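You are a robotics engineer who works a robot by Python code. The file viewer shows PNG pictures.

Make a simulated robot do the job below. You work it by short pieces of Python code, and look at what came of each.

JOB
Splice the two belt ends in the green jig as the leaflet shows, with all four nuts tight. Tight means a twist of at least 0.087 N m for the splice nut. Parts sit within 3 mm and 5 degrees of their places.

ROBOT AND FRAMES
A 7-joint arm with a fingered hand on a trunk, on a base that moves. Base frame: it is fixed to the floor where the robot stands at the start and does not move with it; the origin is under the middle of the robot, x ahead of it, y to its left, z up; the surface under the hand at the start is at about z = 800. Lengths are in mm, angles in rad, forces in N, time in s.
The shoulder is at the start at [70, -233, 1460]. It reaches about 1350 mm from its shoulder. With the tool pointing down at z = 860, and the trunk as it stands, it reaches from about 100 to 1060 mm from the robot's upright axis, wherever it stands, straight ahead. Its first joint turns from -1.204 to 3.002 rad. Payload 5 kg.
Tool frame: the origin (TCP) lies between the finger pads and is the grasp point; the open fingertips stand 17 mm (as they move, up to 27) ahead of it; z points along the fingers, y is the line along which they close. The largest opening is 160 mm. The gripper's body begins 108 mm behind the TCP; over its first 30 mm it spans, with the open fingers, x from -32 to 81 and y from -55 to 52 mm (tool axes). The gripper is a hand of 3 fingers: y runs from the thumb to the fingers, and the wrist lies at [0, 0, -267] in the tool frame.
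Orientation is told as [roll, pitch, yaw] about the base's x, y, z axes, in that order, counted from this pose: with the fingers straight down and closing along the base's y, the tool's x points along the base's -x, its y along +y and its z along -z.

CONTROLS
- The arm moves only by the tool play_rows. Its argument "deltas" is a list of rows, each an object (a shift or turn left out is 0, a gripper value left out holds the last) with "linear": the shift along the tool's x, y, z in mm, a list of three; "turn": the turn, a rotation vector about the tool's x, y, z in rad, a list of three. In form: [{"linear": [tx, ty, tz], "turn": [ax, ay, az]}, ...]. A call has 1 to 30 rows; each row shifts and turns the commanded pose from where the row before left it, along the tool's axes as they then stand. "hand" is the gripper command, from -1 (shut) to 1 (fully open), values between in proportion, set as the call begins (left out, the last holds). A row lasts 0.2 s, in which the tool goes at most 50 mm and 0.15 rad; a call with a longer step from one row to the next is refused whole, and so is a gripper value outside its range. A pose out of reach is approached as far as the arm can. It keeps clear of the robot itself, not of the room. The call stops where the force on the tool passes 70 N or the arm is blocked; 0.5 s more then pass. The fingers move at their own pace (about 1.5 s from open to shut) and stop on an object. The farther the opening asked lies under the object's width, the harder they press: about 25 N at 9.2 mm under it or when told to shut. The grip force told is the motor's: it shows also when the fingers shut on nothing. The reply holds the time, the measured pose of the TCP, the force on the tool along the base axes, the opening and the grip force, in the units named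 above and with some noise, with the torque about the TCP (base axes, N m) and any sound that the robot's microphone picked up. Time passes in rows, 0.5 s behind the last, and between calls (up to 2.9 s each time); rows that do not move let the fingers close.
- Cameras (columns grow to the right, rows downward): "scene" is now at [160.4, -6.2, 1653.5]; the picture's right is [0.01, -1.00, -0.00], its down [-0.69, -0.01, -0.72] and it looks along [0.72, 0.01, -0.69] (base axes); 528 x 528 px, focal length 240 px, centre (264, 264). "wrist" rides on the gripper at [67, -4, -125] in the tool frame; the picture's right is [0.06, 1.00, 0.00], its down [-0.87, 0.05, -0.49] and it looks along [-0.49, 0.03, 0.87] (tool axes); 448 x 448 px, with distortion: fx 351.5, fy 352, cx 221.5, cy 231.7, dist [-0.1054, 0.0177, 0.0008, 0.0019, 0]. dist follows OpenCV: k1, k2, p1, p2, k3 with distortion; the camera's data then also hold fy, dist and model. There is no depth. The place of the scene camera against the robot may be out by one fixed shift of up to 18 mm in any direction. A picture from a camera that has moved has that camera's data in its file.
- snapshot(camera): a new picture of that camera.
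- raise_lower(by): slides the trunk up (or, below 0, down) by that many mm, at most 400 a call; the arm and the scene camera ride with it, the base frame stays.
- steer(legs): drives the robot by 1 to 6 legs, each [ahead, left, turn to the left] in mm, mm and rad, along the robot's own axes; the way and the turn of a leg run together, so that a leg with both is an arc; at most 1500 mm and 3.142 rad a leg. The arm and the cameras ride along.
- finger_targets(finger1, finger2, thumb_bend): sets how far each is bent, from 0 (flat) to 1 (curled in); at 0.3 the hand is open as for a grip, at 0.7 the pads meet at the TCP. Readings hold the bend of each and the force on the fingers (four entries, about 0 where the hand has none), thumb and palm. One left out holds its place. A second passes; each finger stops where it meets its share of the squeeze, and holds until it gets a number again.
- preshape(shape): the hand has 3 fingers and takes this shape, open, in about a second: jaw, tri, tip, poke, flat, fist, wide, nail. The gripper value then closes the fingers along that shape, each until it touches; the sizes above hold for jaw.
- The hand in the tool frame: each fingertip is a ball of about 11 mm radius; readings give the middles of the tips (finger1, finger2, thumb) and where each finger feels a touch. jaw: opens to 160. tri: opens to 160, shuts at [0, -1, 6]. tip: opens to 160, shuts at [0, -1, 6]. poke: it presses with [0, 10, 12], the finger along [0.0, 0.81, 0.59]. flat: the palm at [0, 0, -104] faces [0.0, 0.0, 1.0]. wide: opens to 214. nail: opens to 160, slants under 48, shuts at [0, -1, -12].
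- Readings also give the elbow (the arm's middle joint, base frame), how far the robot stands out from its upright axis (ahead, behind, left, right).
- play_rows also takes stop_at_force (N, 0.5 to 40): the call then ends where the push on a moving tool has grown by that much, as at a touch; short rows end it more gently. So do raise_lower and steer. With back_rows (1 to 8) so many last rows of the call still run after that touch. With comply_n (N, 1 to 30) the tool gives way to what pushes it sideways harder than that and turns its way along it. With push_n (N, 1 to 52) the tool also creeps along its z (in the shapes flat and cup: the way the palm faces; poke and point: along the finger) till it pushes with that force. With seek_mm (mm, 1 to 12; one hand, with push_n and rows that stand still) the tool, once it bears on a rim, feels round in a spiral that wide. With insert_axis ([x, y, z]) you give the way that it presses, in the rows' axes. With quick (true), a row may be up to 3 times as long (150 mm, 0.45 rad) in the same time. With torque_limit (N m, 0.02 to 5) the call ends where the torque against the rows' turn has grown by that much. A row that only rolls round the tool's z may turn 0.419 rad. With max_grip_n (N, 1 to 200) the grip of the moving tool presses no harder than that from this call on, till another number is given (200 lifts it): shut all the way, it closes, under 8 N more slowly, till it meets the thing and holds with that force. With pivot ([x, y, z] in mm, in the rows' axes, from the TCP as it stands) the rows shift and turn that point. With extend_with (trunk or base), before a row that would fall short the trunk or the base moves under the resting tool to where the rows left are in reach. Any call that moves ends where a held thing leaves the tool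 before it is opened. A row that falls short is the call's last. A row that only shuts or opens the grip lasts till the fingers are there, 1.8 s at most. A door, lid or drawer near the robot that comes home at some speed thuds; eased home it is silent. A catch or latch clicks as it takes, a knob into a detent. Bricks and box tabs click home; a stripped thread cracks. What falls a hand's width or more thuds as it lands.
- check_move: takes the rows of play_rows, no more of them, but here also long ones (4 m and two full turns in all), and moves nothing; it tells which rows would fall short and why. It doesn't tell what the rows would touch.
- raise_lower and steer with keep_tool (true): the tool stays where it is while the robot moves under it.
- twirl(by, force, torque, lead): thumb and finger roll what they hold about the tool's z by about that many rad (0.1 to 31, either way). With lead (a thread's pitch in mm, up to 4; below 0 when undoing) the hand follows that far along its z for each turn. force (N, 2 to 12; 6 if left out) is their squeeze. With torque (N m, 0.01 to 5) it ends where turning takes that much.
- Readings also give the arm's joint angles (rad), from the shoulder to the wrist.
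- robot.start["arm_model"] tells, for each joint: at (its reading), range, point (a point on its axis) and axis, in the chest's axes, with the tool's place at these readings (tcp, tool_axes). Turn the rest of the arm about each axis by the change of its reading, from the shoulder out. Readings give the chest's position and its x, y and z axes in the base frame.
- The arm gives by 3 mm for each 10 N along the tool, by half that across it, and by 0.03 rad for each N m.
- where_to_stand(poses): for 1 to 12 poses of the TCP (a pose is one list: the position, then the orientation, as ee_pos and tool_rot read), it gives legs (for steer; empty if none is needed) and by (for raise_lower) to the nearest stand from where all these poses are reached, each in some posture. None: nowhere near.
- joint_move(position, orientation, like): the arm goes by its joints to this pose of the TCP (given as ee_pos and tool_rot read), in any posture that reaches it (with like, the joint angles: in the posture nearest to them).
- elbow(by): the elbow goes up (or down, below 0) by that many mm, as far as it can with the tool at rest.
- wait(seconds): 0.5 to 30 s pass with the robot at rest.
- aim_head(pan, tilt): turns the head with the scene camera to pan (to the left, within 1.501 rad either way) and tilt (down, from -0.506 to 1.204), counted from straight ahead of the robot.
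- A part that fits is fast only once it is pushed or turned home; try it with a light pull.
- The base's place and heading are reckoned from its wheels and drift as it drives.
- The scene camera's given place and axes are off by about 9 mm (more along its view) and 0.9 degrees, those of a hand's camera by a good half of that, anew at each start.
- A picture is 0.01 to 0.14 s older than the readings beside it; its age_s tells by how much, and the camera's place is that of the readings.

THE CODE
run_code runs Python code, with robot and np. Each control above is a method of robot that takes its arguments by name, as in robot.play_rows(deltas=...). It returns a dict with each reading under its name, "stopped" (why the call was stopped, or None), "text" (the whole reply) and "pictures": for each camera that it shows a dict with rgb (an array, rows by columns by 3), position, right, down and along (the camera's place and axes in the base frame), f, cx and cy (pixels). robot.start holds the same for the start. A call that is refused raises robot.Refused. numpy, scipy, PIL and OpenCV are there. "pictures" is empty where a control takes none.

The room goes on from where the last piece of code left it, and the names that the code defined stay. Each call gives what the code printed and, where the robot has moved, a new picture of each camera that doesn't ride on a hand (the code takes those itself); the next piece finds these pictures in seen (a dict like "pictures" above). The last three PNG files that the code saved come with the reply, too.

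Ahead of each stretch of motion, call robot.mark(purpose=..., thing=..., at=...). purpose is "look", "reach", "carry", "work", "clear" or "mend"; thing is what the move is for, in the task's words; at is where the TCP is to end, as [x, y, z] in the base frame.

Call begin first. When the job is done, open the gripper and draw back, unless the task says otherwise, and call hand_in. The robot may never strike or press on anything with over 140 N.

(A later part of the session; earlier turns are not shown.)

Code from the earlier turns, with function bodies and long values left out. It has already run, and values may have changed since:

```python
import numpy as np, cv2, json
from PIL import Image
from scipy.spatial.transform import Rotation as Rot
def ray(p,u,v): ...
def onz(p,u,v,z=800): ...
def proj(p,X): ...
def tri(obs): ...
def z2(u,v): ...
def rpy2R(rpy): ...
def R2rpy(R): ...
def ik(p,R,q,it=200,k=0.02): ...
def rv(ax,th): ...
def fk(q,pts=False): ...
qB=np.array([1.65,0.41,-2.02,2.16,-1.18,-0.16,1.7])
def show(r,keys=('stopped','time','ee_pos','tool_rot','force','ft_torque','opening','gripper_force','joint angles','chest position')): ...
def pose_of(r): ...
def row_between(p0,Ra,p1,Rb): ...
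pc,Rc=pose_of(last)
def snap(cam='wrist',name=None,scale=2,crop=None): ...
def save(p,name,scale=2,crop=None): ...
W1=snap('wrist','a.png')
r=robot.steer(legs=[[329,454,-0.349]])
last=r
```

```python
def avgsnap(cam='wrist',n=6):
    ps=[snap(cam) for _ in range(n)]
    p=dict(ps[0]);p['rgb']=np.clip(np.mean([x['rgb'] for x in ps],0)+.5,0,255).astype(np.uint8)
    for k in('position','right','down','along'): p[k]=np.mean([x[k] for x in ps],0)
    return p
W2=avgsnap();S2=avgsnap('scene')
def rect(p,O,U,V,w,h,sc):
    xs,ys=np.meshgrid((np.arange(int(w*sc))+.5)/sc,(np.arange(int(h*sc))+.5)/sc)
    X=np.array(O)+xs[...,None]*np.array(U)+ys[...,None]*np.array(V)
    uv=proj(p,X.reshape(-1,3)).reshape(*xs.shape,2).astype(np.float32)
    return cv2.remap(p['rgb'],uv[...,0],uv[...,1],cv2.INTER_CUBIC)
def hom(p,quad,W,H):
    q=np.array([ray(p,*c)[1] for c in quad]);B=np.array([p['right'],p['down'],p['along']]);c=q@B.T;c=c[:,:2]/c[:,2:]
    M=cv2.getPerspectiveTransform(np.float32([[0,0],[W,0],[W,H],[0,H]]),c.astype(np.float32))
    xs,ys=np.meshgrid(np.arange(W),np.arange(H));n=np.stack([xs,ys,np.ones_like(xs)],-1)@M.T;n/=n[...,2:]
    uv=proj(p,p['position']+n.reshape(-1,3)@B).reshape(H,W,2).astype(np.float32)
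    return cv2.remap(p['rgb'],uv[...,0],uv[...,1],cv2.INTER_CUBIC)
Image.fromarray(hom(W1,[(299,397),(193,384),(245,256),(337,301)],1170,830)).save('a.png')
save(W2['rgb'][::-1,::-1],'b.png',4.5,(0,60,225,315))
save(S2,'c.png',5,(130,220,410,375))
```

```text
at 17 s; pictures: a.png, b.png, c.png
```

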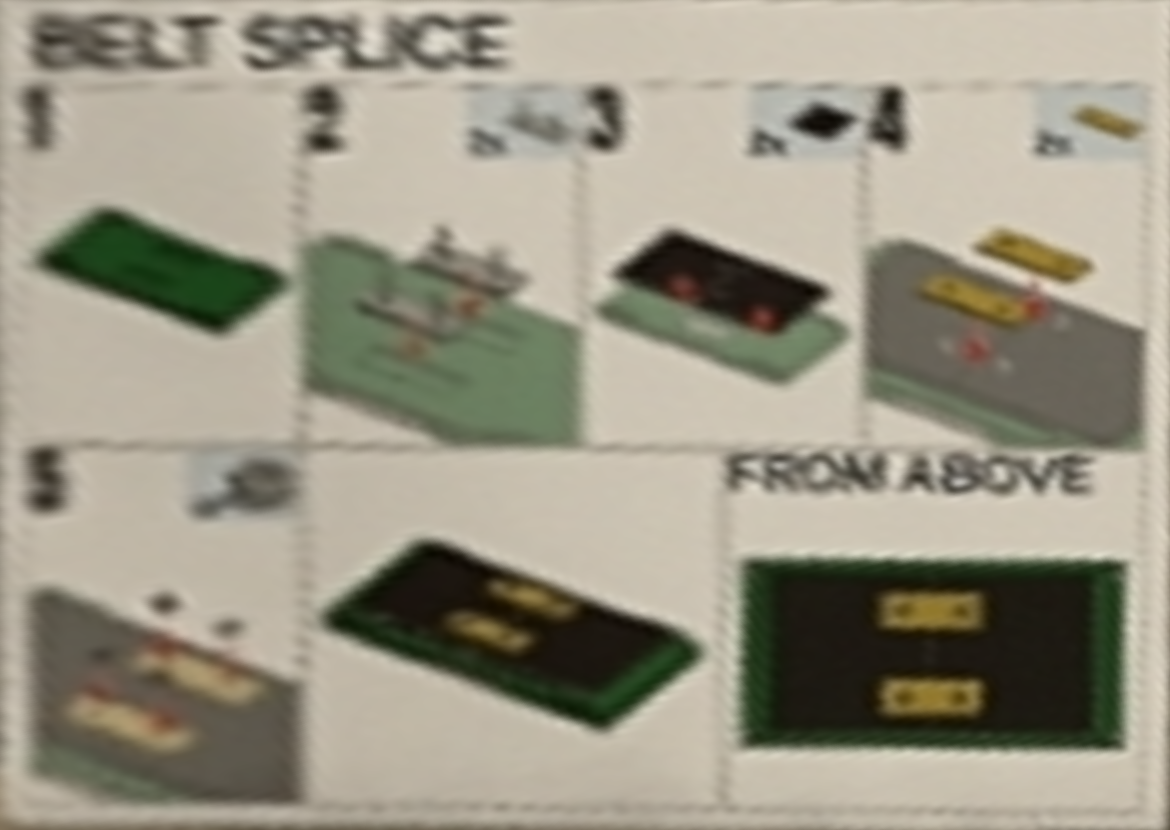

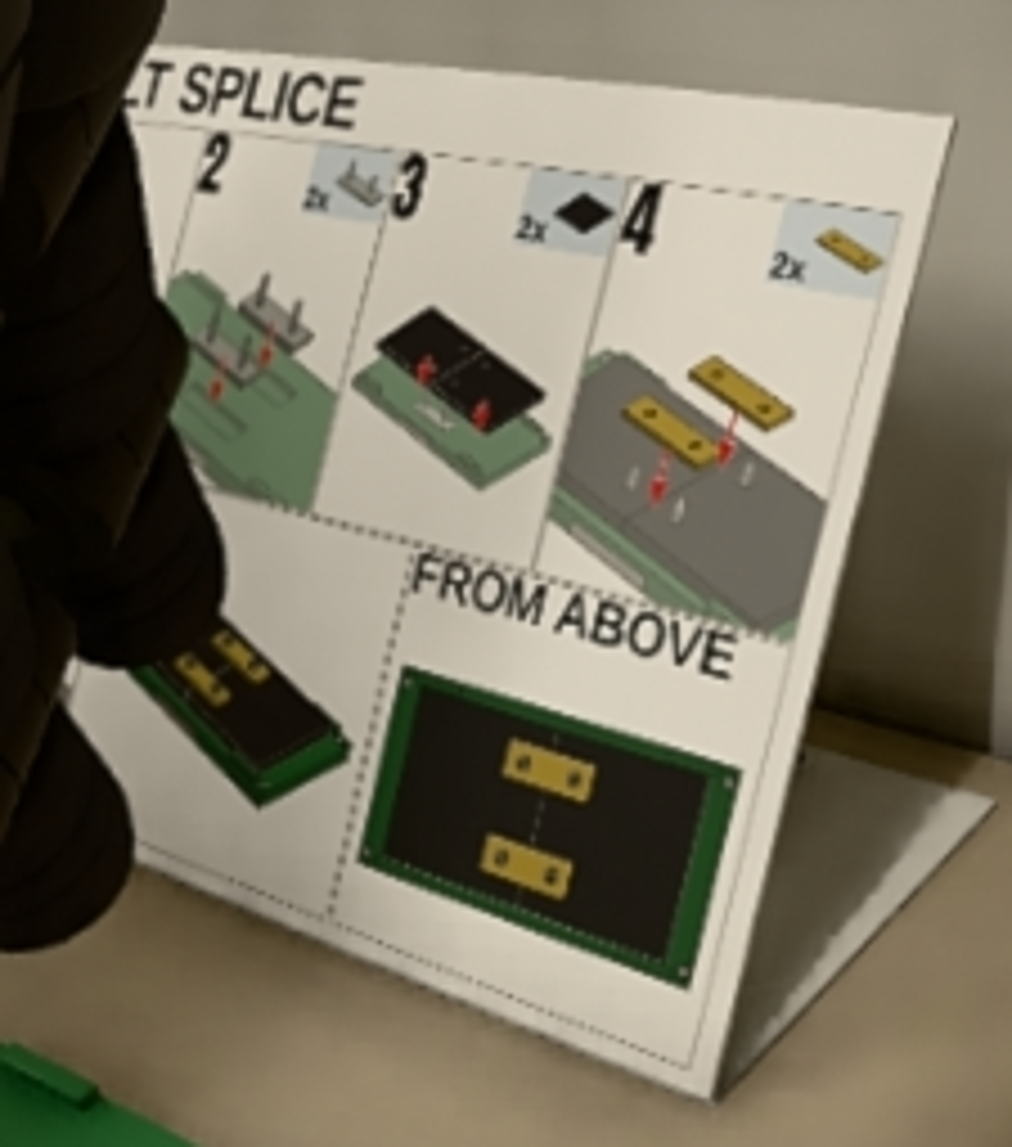

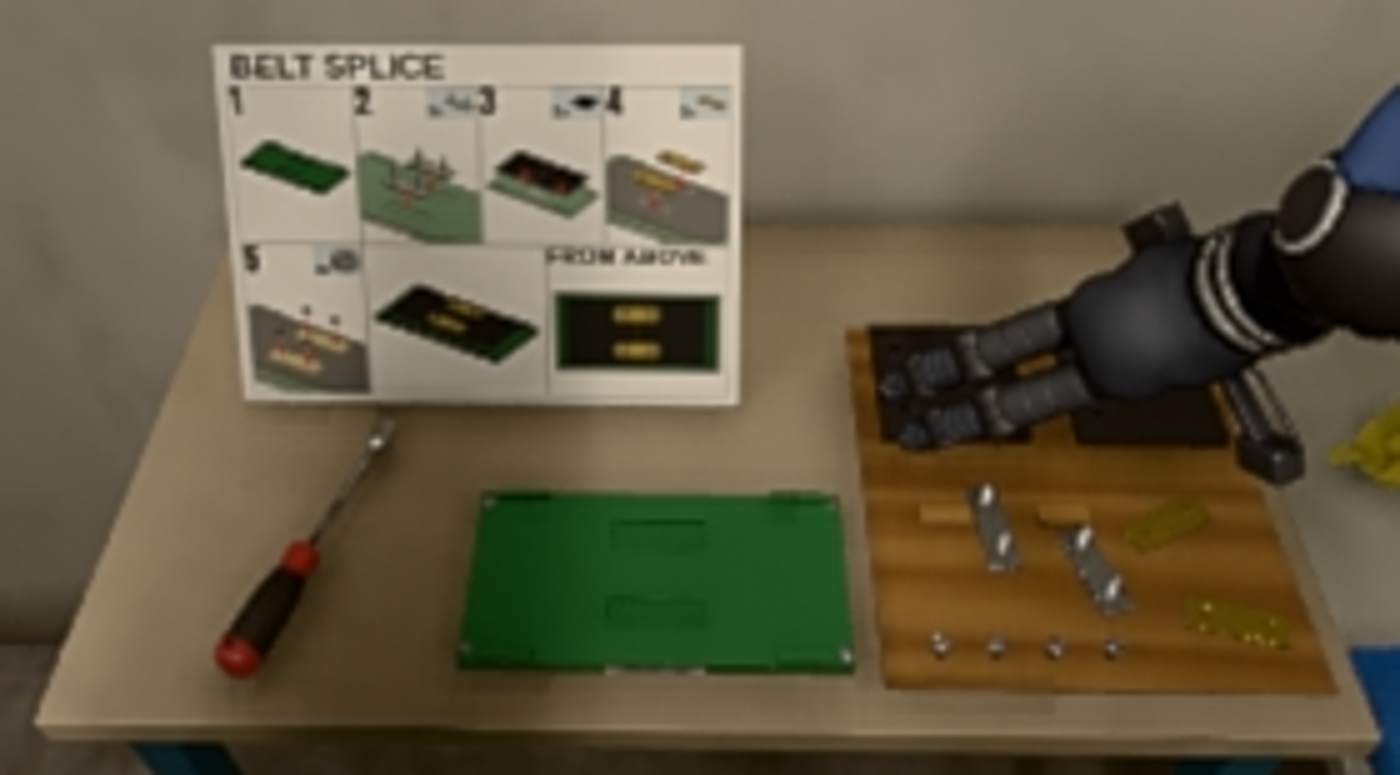

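```python
PSI=-0.36
A_=np.array([np.cos(PSI),np.sin(PSI),0]);L_=np.array([-np.sin(PSI),np.cos(PSI),0]);Z_=np.array([0,0,1.])
TB=np.array([A_,L_,Z_]).T
def T2B(x): return TB@np.array(x,float)
def B2T(x): return TB.T@np.array(x,float)
def top(p,a0,a1,l0,l1,z,sc=3,grid=20,name=None):
    im=rect(p,T2B([a1,l1,z]),-L_,-A_,l1-l0,a1-a0,sc).copy()
    if grid:
        for a in range(int(np.ceil(a0/grid))*grid,int(a1)+1,grid):
            y=int((a1-a)*sc);cv2.line(im,(0,y),(8,y),(0,255,255),1);cv2.putText(im,str(a),(10,y+4),0,0.4,(0,255,255),1)
        for l in range(int(np.ceil(l0/grid))*grid,int(l1)+1,grid):
            x=int((l1-l)*sc);cv2.line(im,(x,0),(x,8),(0,255,255),1);cv2.putText(im,str(l),(x-12,20),0,0.4,(0,255,255),1)
    if name: Image.fromarray(im).save(name)
    return im
top(W1,700,1130,30,660,960,2,40,'a.png');top(S2,700,1130,30,660,960,2,40,'b.png');top(W2,700,1130,30,660,960,2,40,'c.png')
print(B2T(last['ee_pos']),B2T(last['chest position']))
def c2(u,v): return 130+u/5-.5,220+v/5-.5
for n,a,b in [('leafBR',c2(740,405),(290,143.5)),('jigBR',c2(838,494),(281,70)),('screw',c2(830,502),(292,67.5)),('b1FR',c2(1030,440),(125.5,51.5))]:
    X,e=tri([(S2,*a),(W2,*b)]);print(n,B2T(X),e)
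```

```text
[ 855.63  313.73 1170.6 ] [ 241.37  505.   1536.4 ]
leafBR [993.09 464.14 948.31] [array([-0.1,  0.4]), array([-0.7,  1.3])]
jigBR [906.03 392.94 957.95] [array([-0. , -0.2]), array([ 0.2, -0.7])]
screw [898.4  399.67 958.99] [array([-0.1, -0.2]), array([ 0.3, -0.8])]
b1FR [ 909.84  260.49 1019.04] [array([-0. ,  0.5]), array([-0.8,  2.5])]
at 17 s; pictures: a.png, b.png, c.png
```

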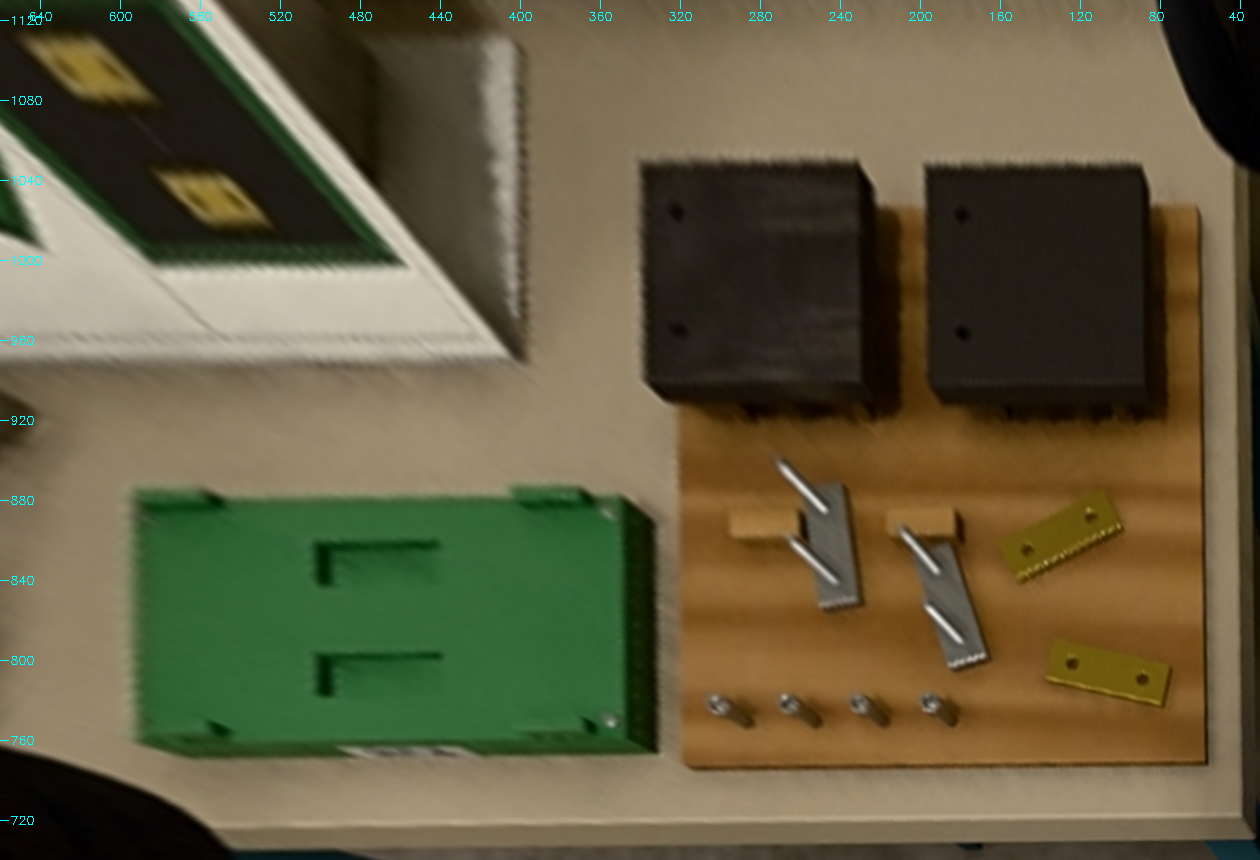

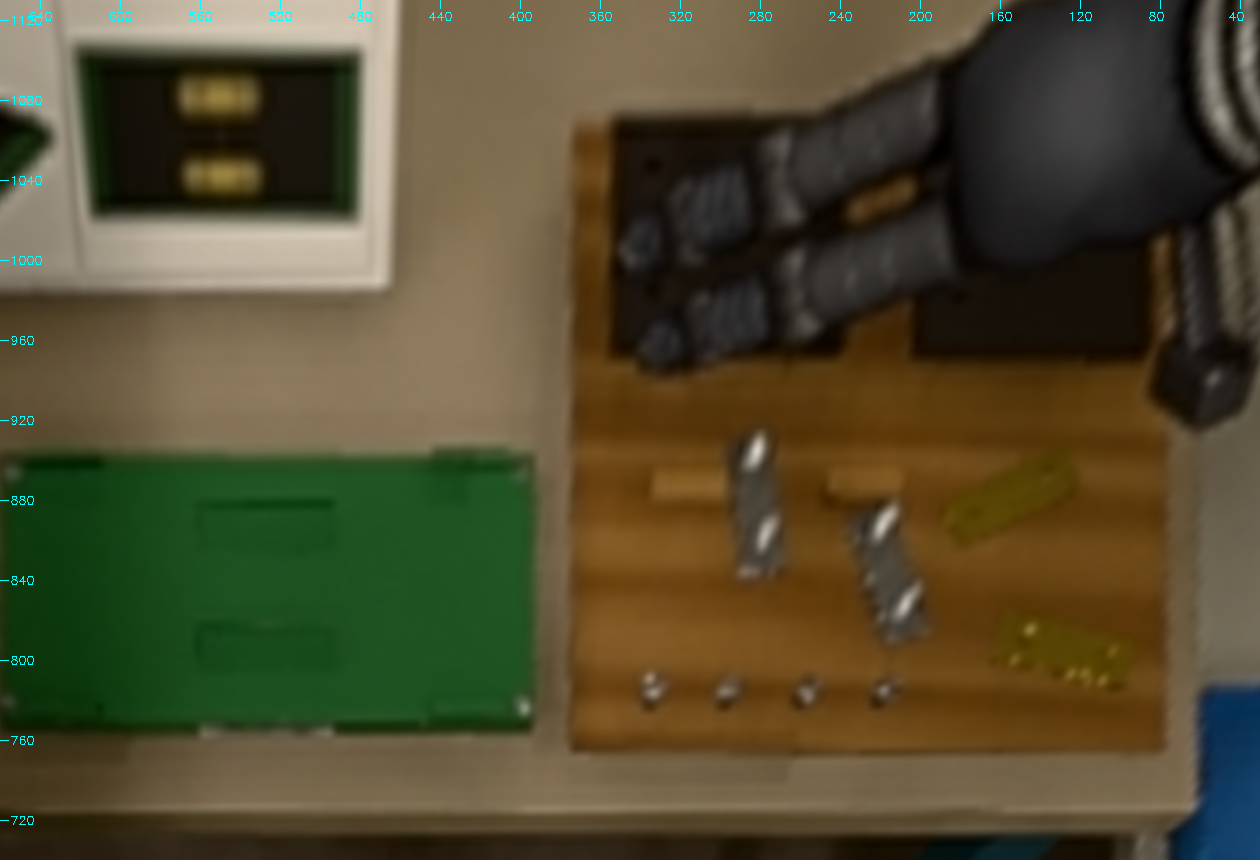

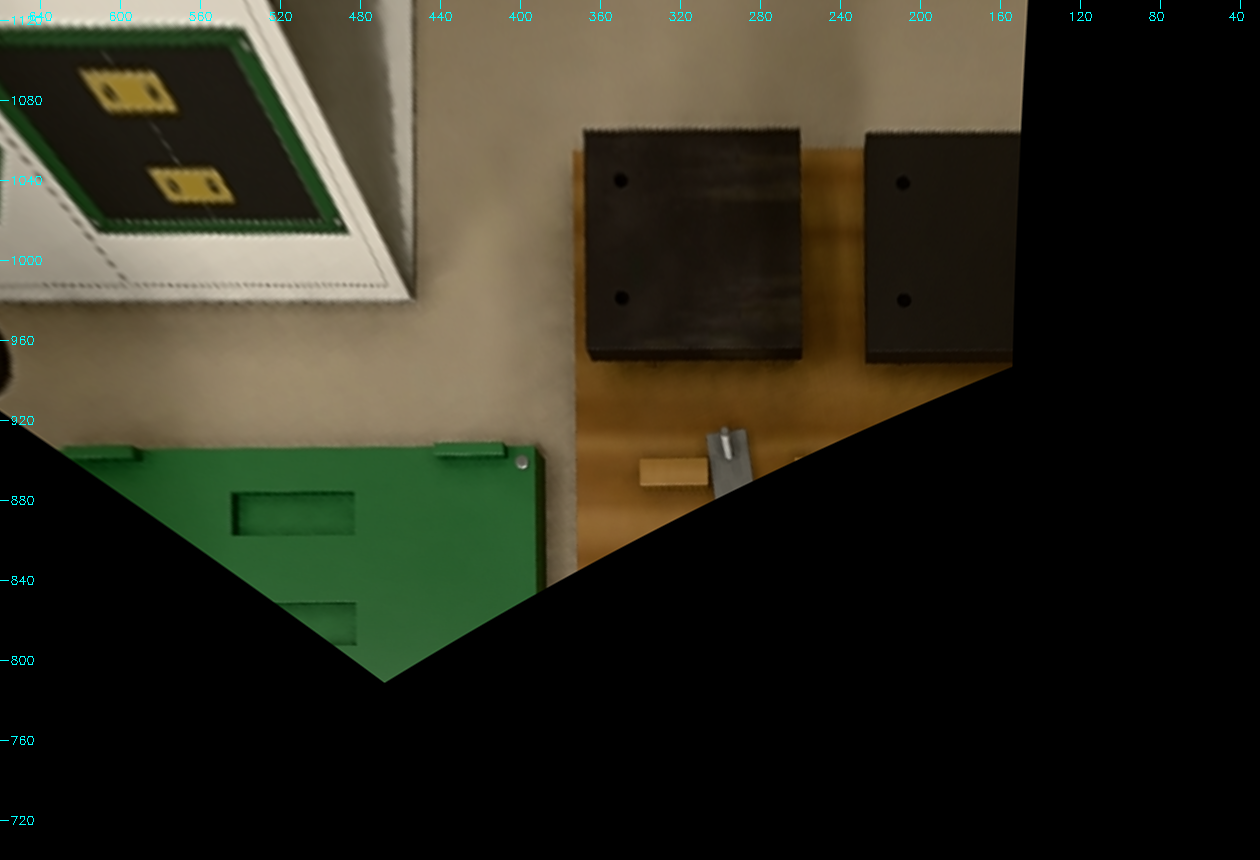

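```python
from scipy.spatial.transform import Slerp
def RT(yaw=0,pitch=0,roll=0): return TB@rpy2R([roll,pitch,yaw])
def upd(r):
    global last
    if 'ee_pos' in r: last=r
    return r
def st(r=None):
    r=r or last
    p,R=pose_of(r)
    print('t',r['time'],'stop',r['stopped'],'| T',B2T(p),'rpy',np.round(R2rpy(TB.T@R),3).tolist(),'| F',B2T(r['force']),'M',np.round(B2T(r['ft_torque']),2),'| open',r['opening'],'grip',r['gripper_force'],'| q',np.round(r['joint angles'],2), '| chest z',r['chest position'][2])
    for ln in r['text'].split('\n'):
        if ln.split(':')[0] not in ('time','ee_pos','tool_rot','force','ft_torque','opening','gripper_force','shape','bend','joint angles','elbow','trunk travel left (down, up)','robot x, y, heading','stands out','chest position','chest axes','head pan, tilt'): print('   ',ln)
def plan(wps,v=40,w=0.13,start=None,blend=25,ease=True):
    # wps: list of (posT, R); flowing path with rounded corners
    p0,Ra=start or pose_of(last)
    ps=[p0]+[T2B(x[0]) for x in wps];Rs=[Ra]+[x[1] for x in wps]
    seg=[max(np.linalg.norm(ps[i+1]-ps[i])/v,Rot.from_matrix(Rs[i].T@Rs[i+1]).magnitude()/w,1e-3) for i in range(len(wps))]
    ts=np.r_[0,np.cumsum(seg)];T=ts[-1];ps=np.array(ps);sl=Slerp(ts,Rot.from_matrix(np.array(Rs)))
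    n=int(np.ceil(T+(1.5 if ease and T>0.7 else 0)))
    if ease and n>2:
        wt=np.ones(n);wt[0]=0.5;wt[-1]=0.35
        if n>4: wt[-2]=0.7
    else: wt=np.ones(n)
    tt=np.minimum(np.cumsum(wt)/wt.sum()*T,T)
    f=lambda t:np.array([np.interp(t,ts,ps[:,k]) for k in range(3)])
    rows=[];pp,RR=p0,Ra
    for t in tt:
        h=min(blend/v,t,T-t)
        p1=np.mean([f(x) for x in np.linspace(t-h,t+h,9)],0);R1=sl([t]).as_matrix()[0]
        rows.append(row_between(pp,RR,p1,R1));pp,RR=p1,R1
    return rows
def go(wps,v=40,w=0.13,still=0,blend=25,ease=True,quiet=False,**kw):
    if isinstance(wps,tuple): wps=[wps]
    rows=plan(wps,v,w,blend=blend,ease=ease)+[{'linear':[0,0,0]}]*still
    while rows:
        r=upd(robot.play_rows(deltas=rows[:30],**kw));rows=rows[30:]
        if r['stopped']:break
    if not quiet: st(r)
    return r
def mark(pu,th,at): robot.mark(purpose=pu,thing=th,at=[round(float(x),1) for x in T2B(at)])
V={}
def look(name,n=5,fn=None,scale=2):
    rs=[robot.snapshot(camera='wrist') for _ in range(n)]
    ps=[x['pictures']['wrist'] for x in rs]
    p=dict(ps[0]);p['rgb']=np.clip(np.mean([x['rgb'] for x in ps],0)+.5,0,255).astype(np.uint8)
    for k in('position','right','down','along'): p[k]=np.mean([x[k] for x in ps],0)
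    p['reading']=last;V[name]=p
    if fn: save(p['rgb'][::-1,::-1],fn,scale)
    return p
V['W2']=W2;W2['reading']=last
x=robot.snapshot(camera='wrist');print(x.keys(),x['text'])
mark('reach','stud plate',[885,290,965])
r=go(([815,285,1105],RT(0.1)))
look('v1',fn='a.png');top(V['v1'],740,1080,80,520,950,3,20,'b.png');
```

```text
dict_keys(['stopped', 'text', 'taken', 'pictures']) taken
t 19.5 stop None | T [ 815.2   285.15 1104.6 ] rpy [-0.002, -0.003, 0.098] | F [-0.3  -0.33  0.1 ] M [ 0.01 -0.01  0.01] | open 160.0 grip 0.0 | q [ 1.76  0.8  -2.    2.24 -1.26 -0.08  1.3 ] | chest z 1537.9
    finger forces: [0.0, 0.0, 0.0, 0.0, 0.0, 0.0]
    fingertips: [[15.0, 90.1, 6.4], [-14.9, 90.0, 6.8], [0.2, -92.4, 4.2]]
    joints allow a turn about the tool's z of: [1.745, -4.363]
at 20 s; pictures: scene, a.png, b.png
```

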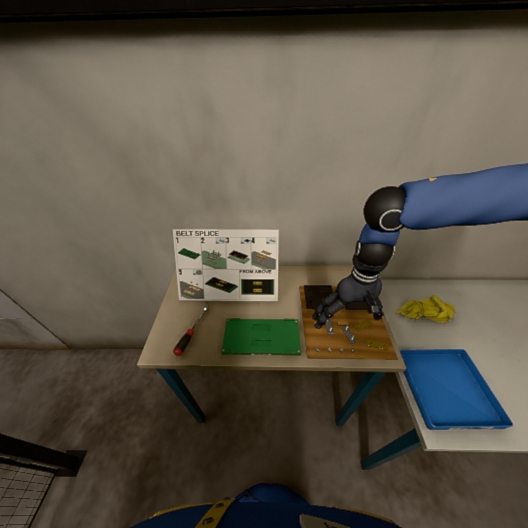

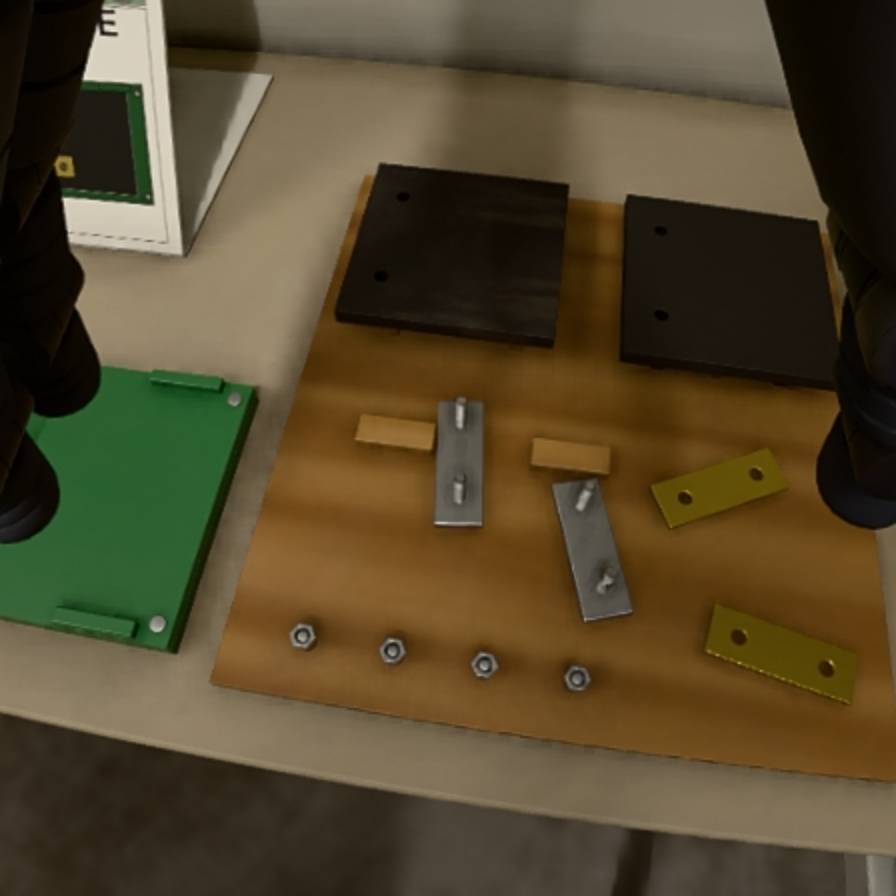

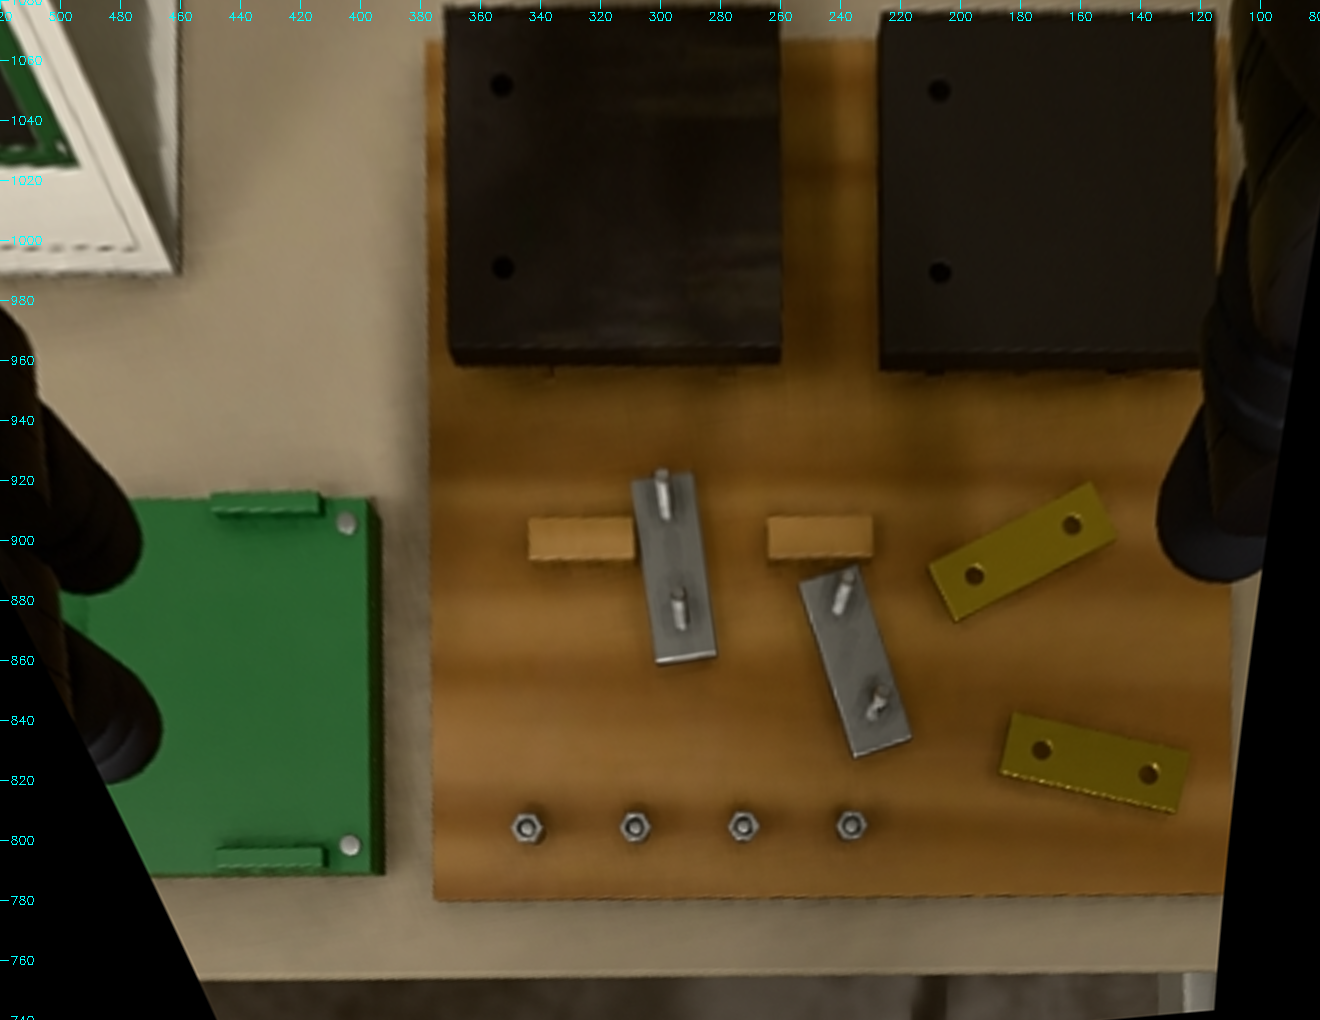

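```python
def flip(p):
    q=dict(p);q['rgb']=np.ascontiguousarray(p['rgb'][::-1,::-1]);q['right']=-np.array(p['right']);q['down']=-np.array(p['down']);q['cx']=447-p['cx'];q['cy']=447-p['cy'];d=np.array(p['dist']).copy();d[2:4]*=-1;q['dist']=d;return q
V={'W1':flip(W1),'W2':flip(W2),'v1':flip(V['v1'])}
def look(name,n=5,fn=None,scale=2):
    ps=[robot.snapshot(camera='wrist')['pictures']['wrist'] for _ in range(n)]
    p=dict(ps[0]);p['rgb']=np.clip(np.mean([x['rgb'] for x in ps],0)+.5,0,255).astype(np.uint8)
    for k in('position','right','down','along'): p[k]=np.mean([x[k] for x in ps],0)
    p['reading']=last;p=flip(p);V[name]=p
    if fn: save(p['rgb'],fn,scale)
    return p
def zoom(p,x0,y0,x1,y1,sc,fn=None,gamma=1.0,pts=None,lines=None,step=10):
    im=p['rgb'][y0:y1,x0:x1].astype(float)
    im=(255*(im/255)**gamma).astype(np.uint8)
    im=cv2.resize(im,None,fx=sc,fy=sc,interpolation=cv2.INTER_CUBIC)
    f=lambda u,v:(int(round(((u-x0+.5)*sc-.5)*16)),int(round(((v-y0+.5)*sc-.5)*16)))
    for u in range(-(-x0//step)*step,x1,step):
        x=int((u-x0+.5)*sc);cv2.line(im,(x,0),(x,7),(0,255,255),1);cv2.putText(im,str(u),(x-12,19),0,0.4,(0,255,255),1)
    for v in range(-(-y0//step)*step,y1,step):
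        y=int((v-y0+.5)*sc);cv2.line(im,(0,y),(7,y),(0,255,255),1);cv2.putText(im,str(v),(9,y+4),0,0.4,(0,255,255),1)
    for u,v in (pts if pts is not None else []): cv2.circle(im,f(u,v),2*16,(255,0,0),-1,cv2.LINE_AA,4)
    for ln in lines or []:
        for a,b in zip(ln[:-1],ln[1:]): cv2.line(im,f(*a),f(*b),(255,0,255),1,cv2.LINE_AA,4)
    if fn: Image.fromarray(im).save(fn)
    return im
zoom(V['W1'],140,210,300,350,8,'a.png');zoom(V['v1'],140,190,330,350,7,'b.png');
```

```text
at 20 s; pictures: a.png, b.png
```

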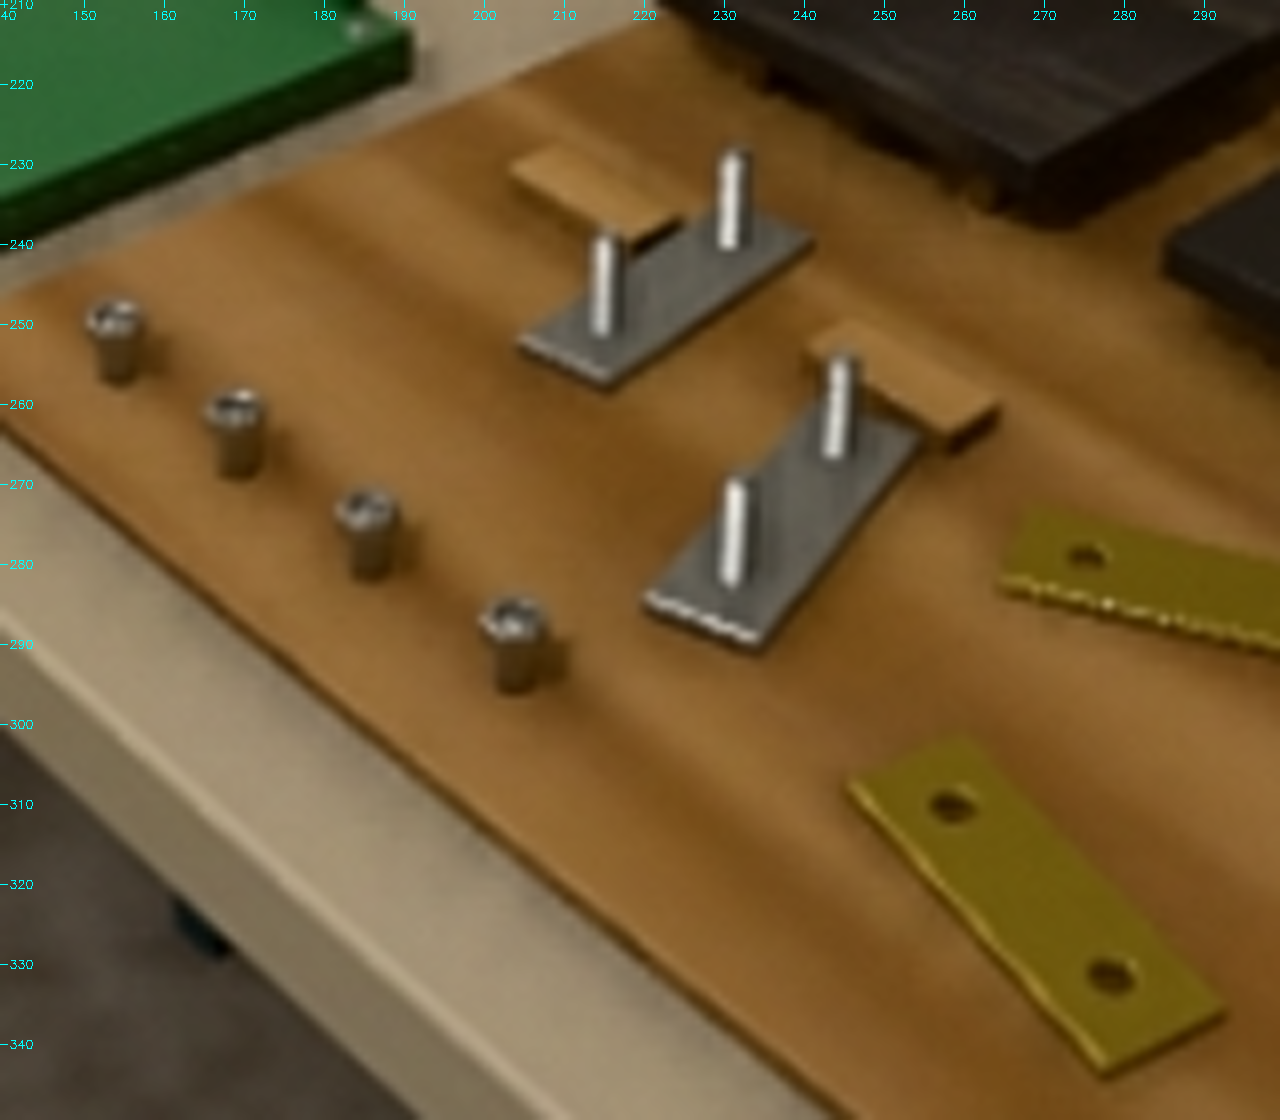

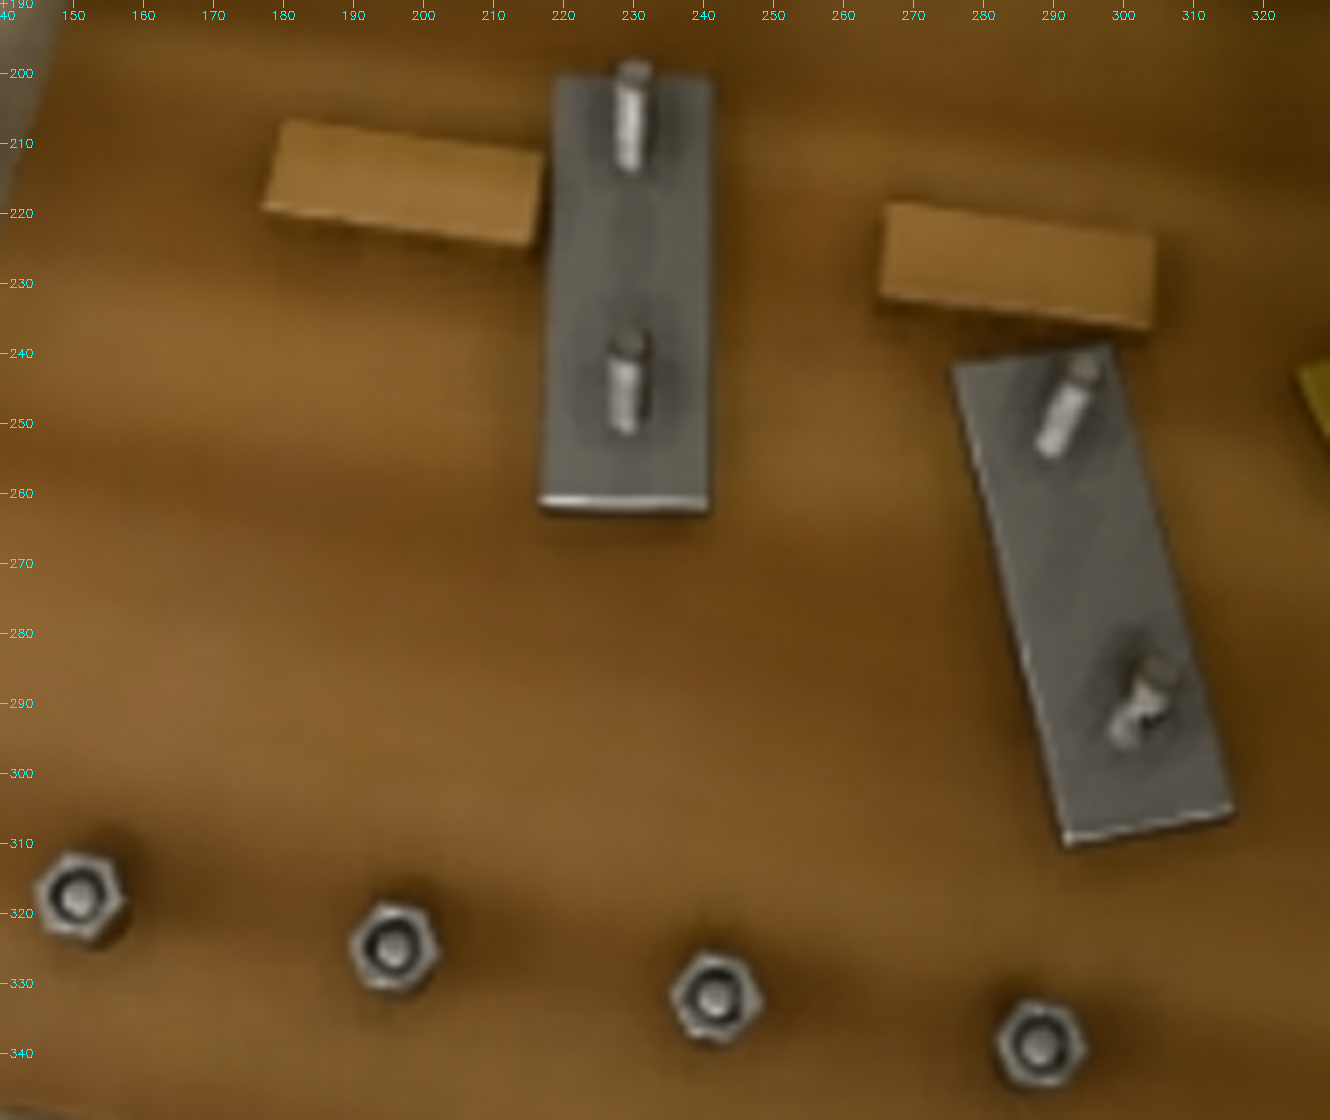

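```python
zoom(V['W1'],40,150,400,360,4,'a.png',0.6);zoom(V['v1'],60,70,440,360,3.5,'b.png',0.6);zoom(V['W2'],0,270,448,448,3.2,'c.png',0.6);
```

```text
at 20 s; pictures: a.png, b.png, c.png
```

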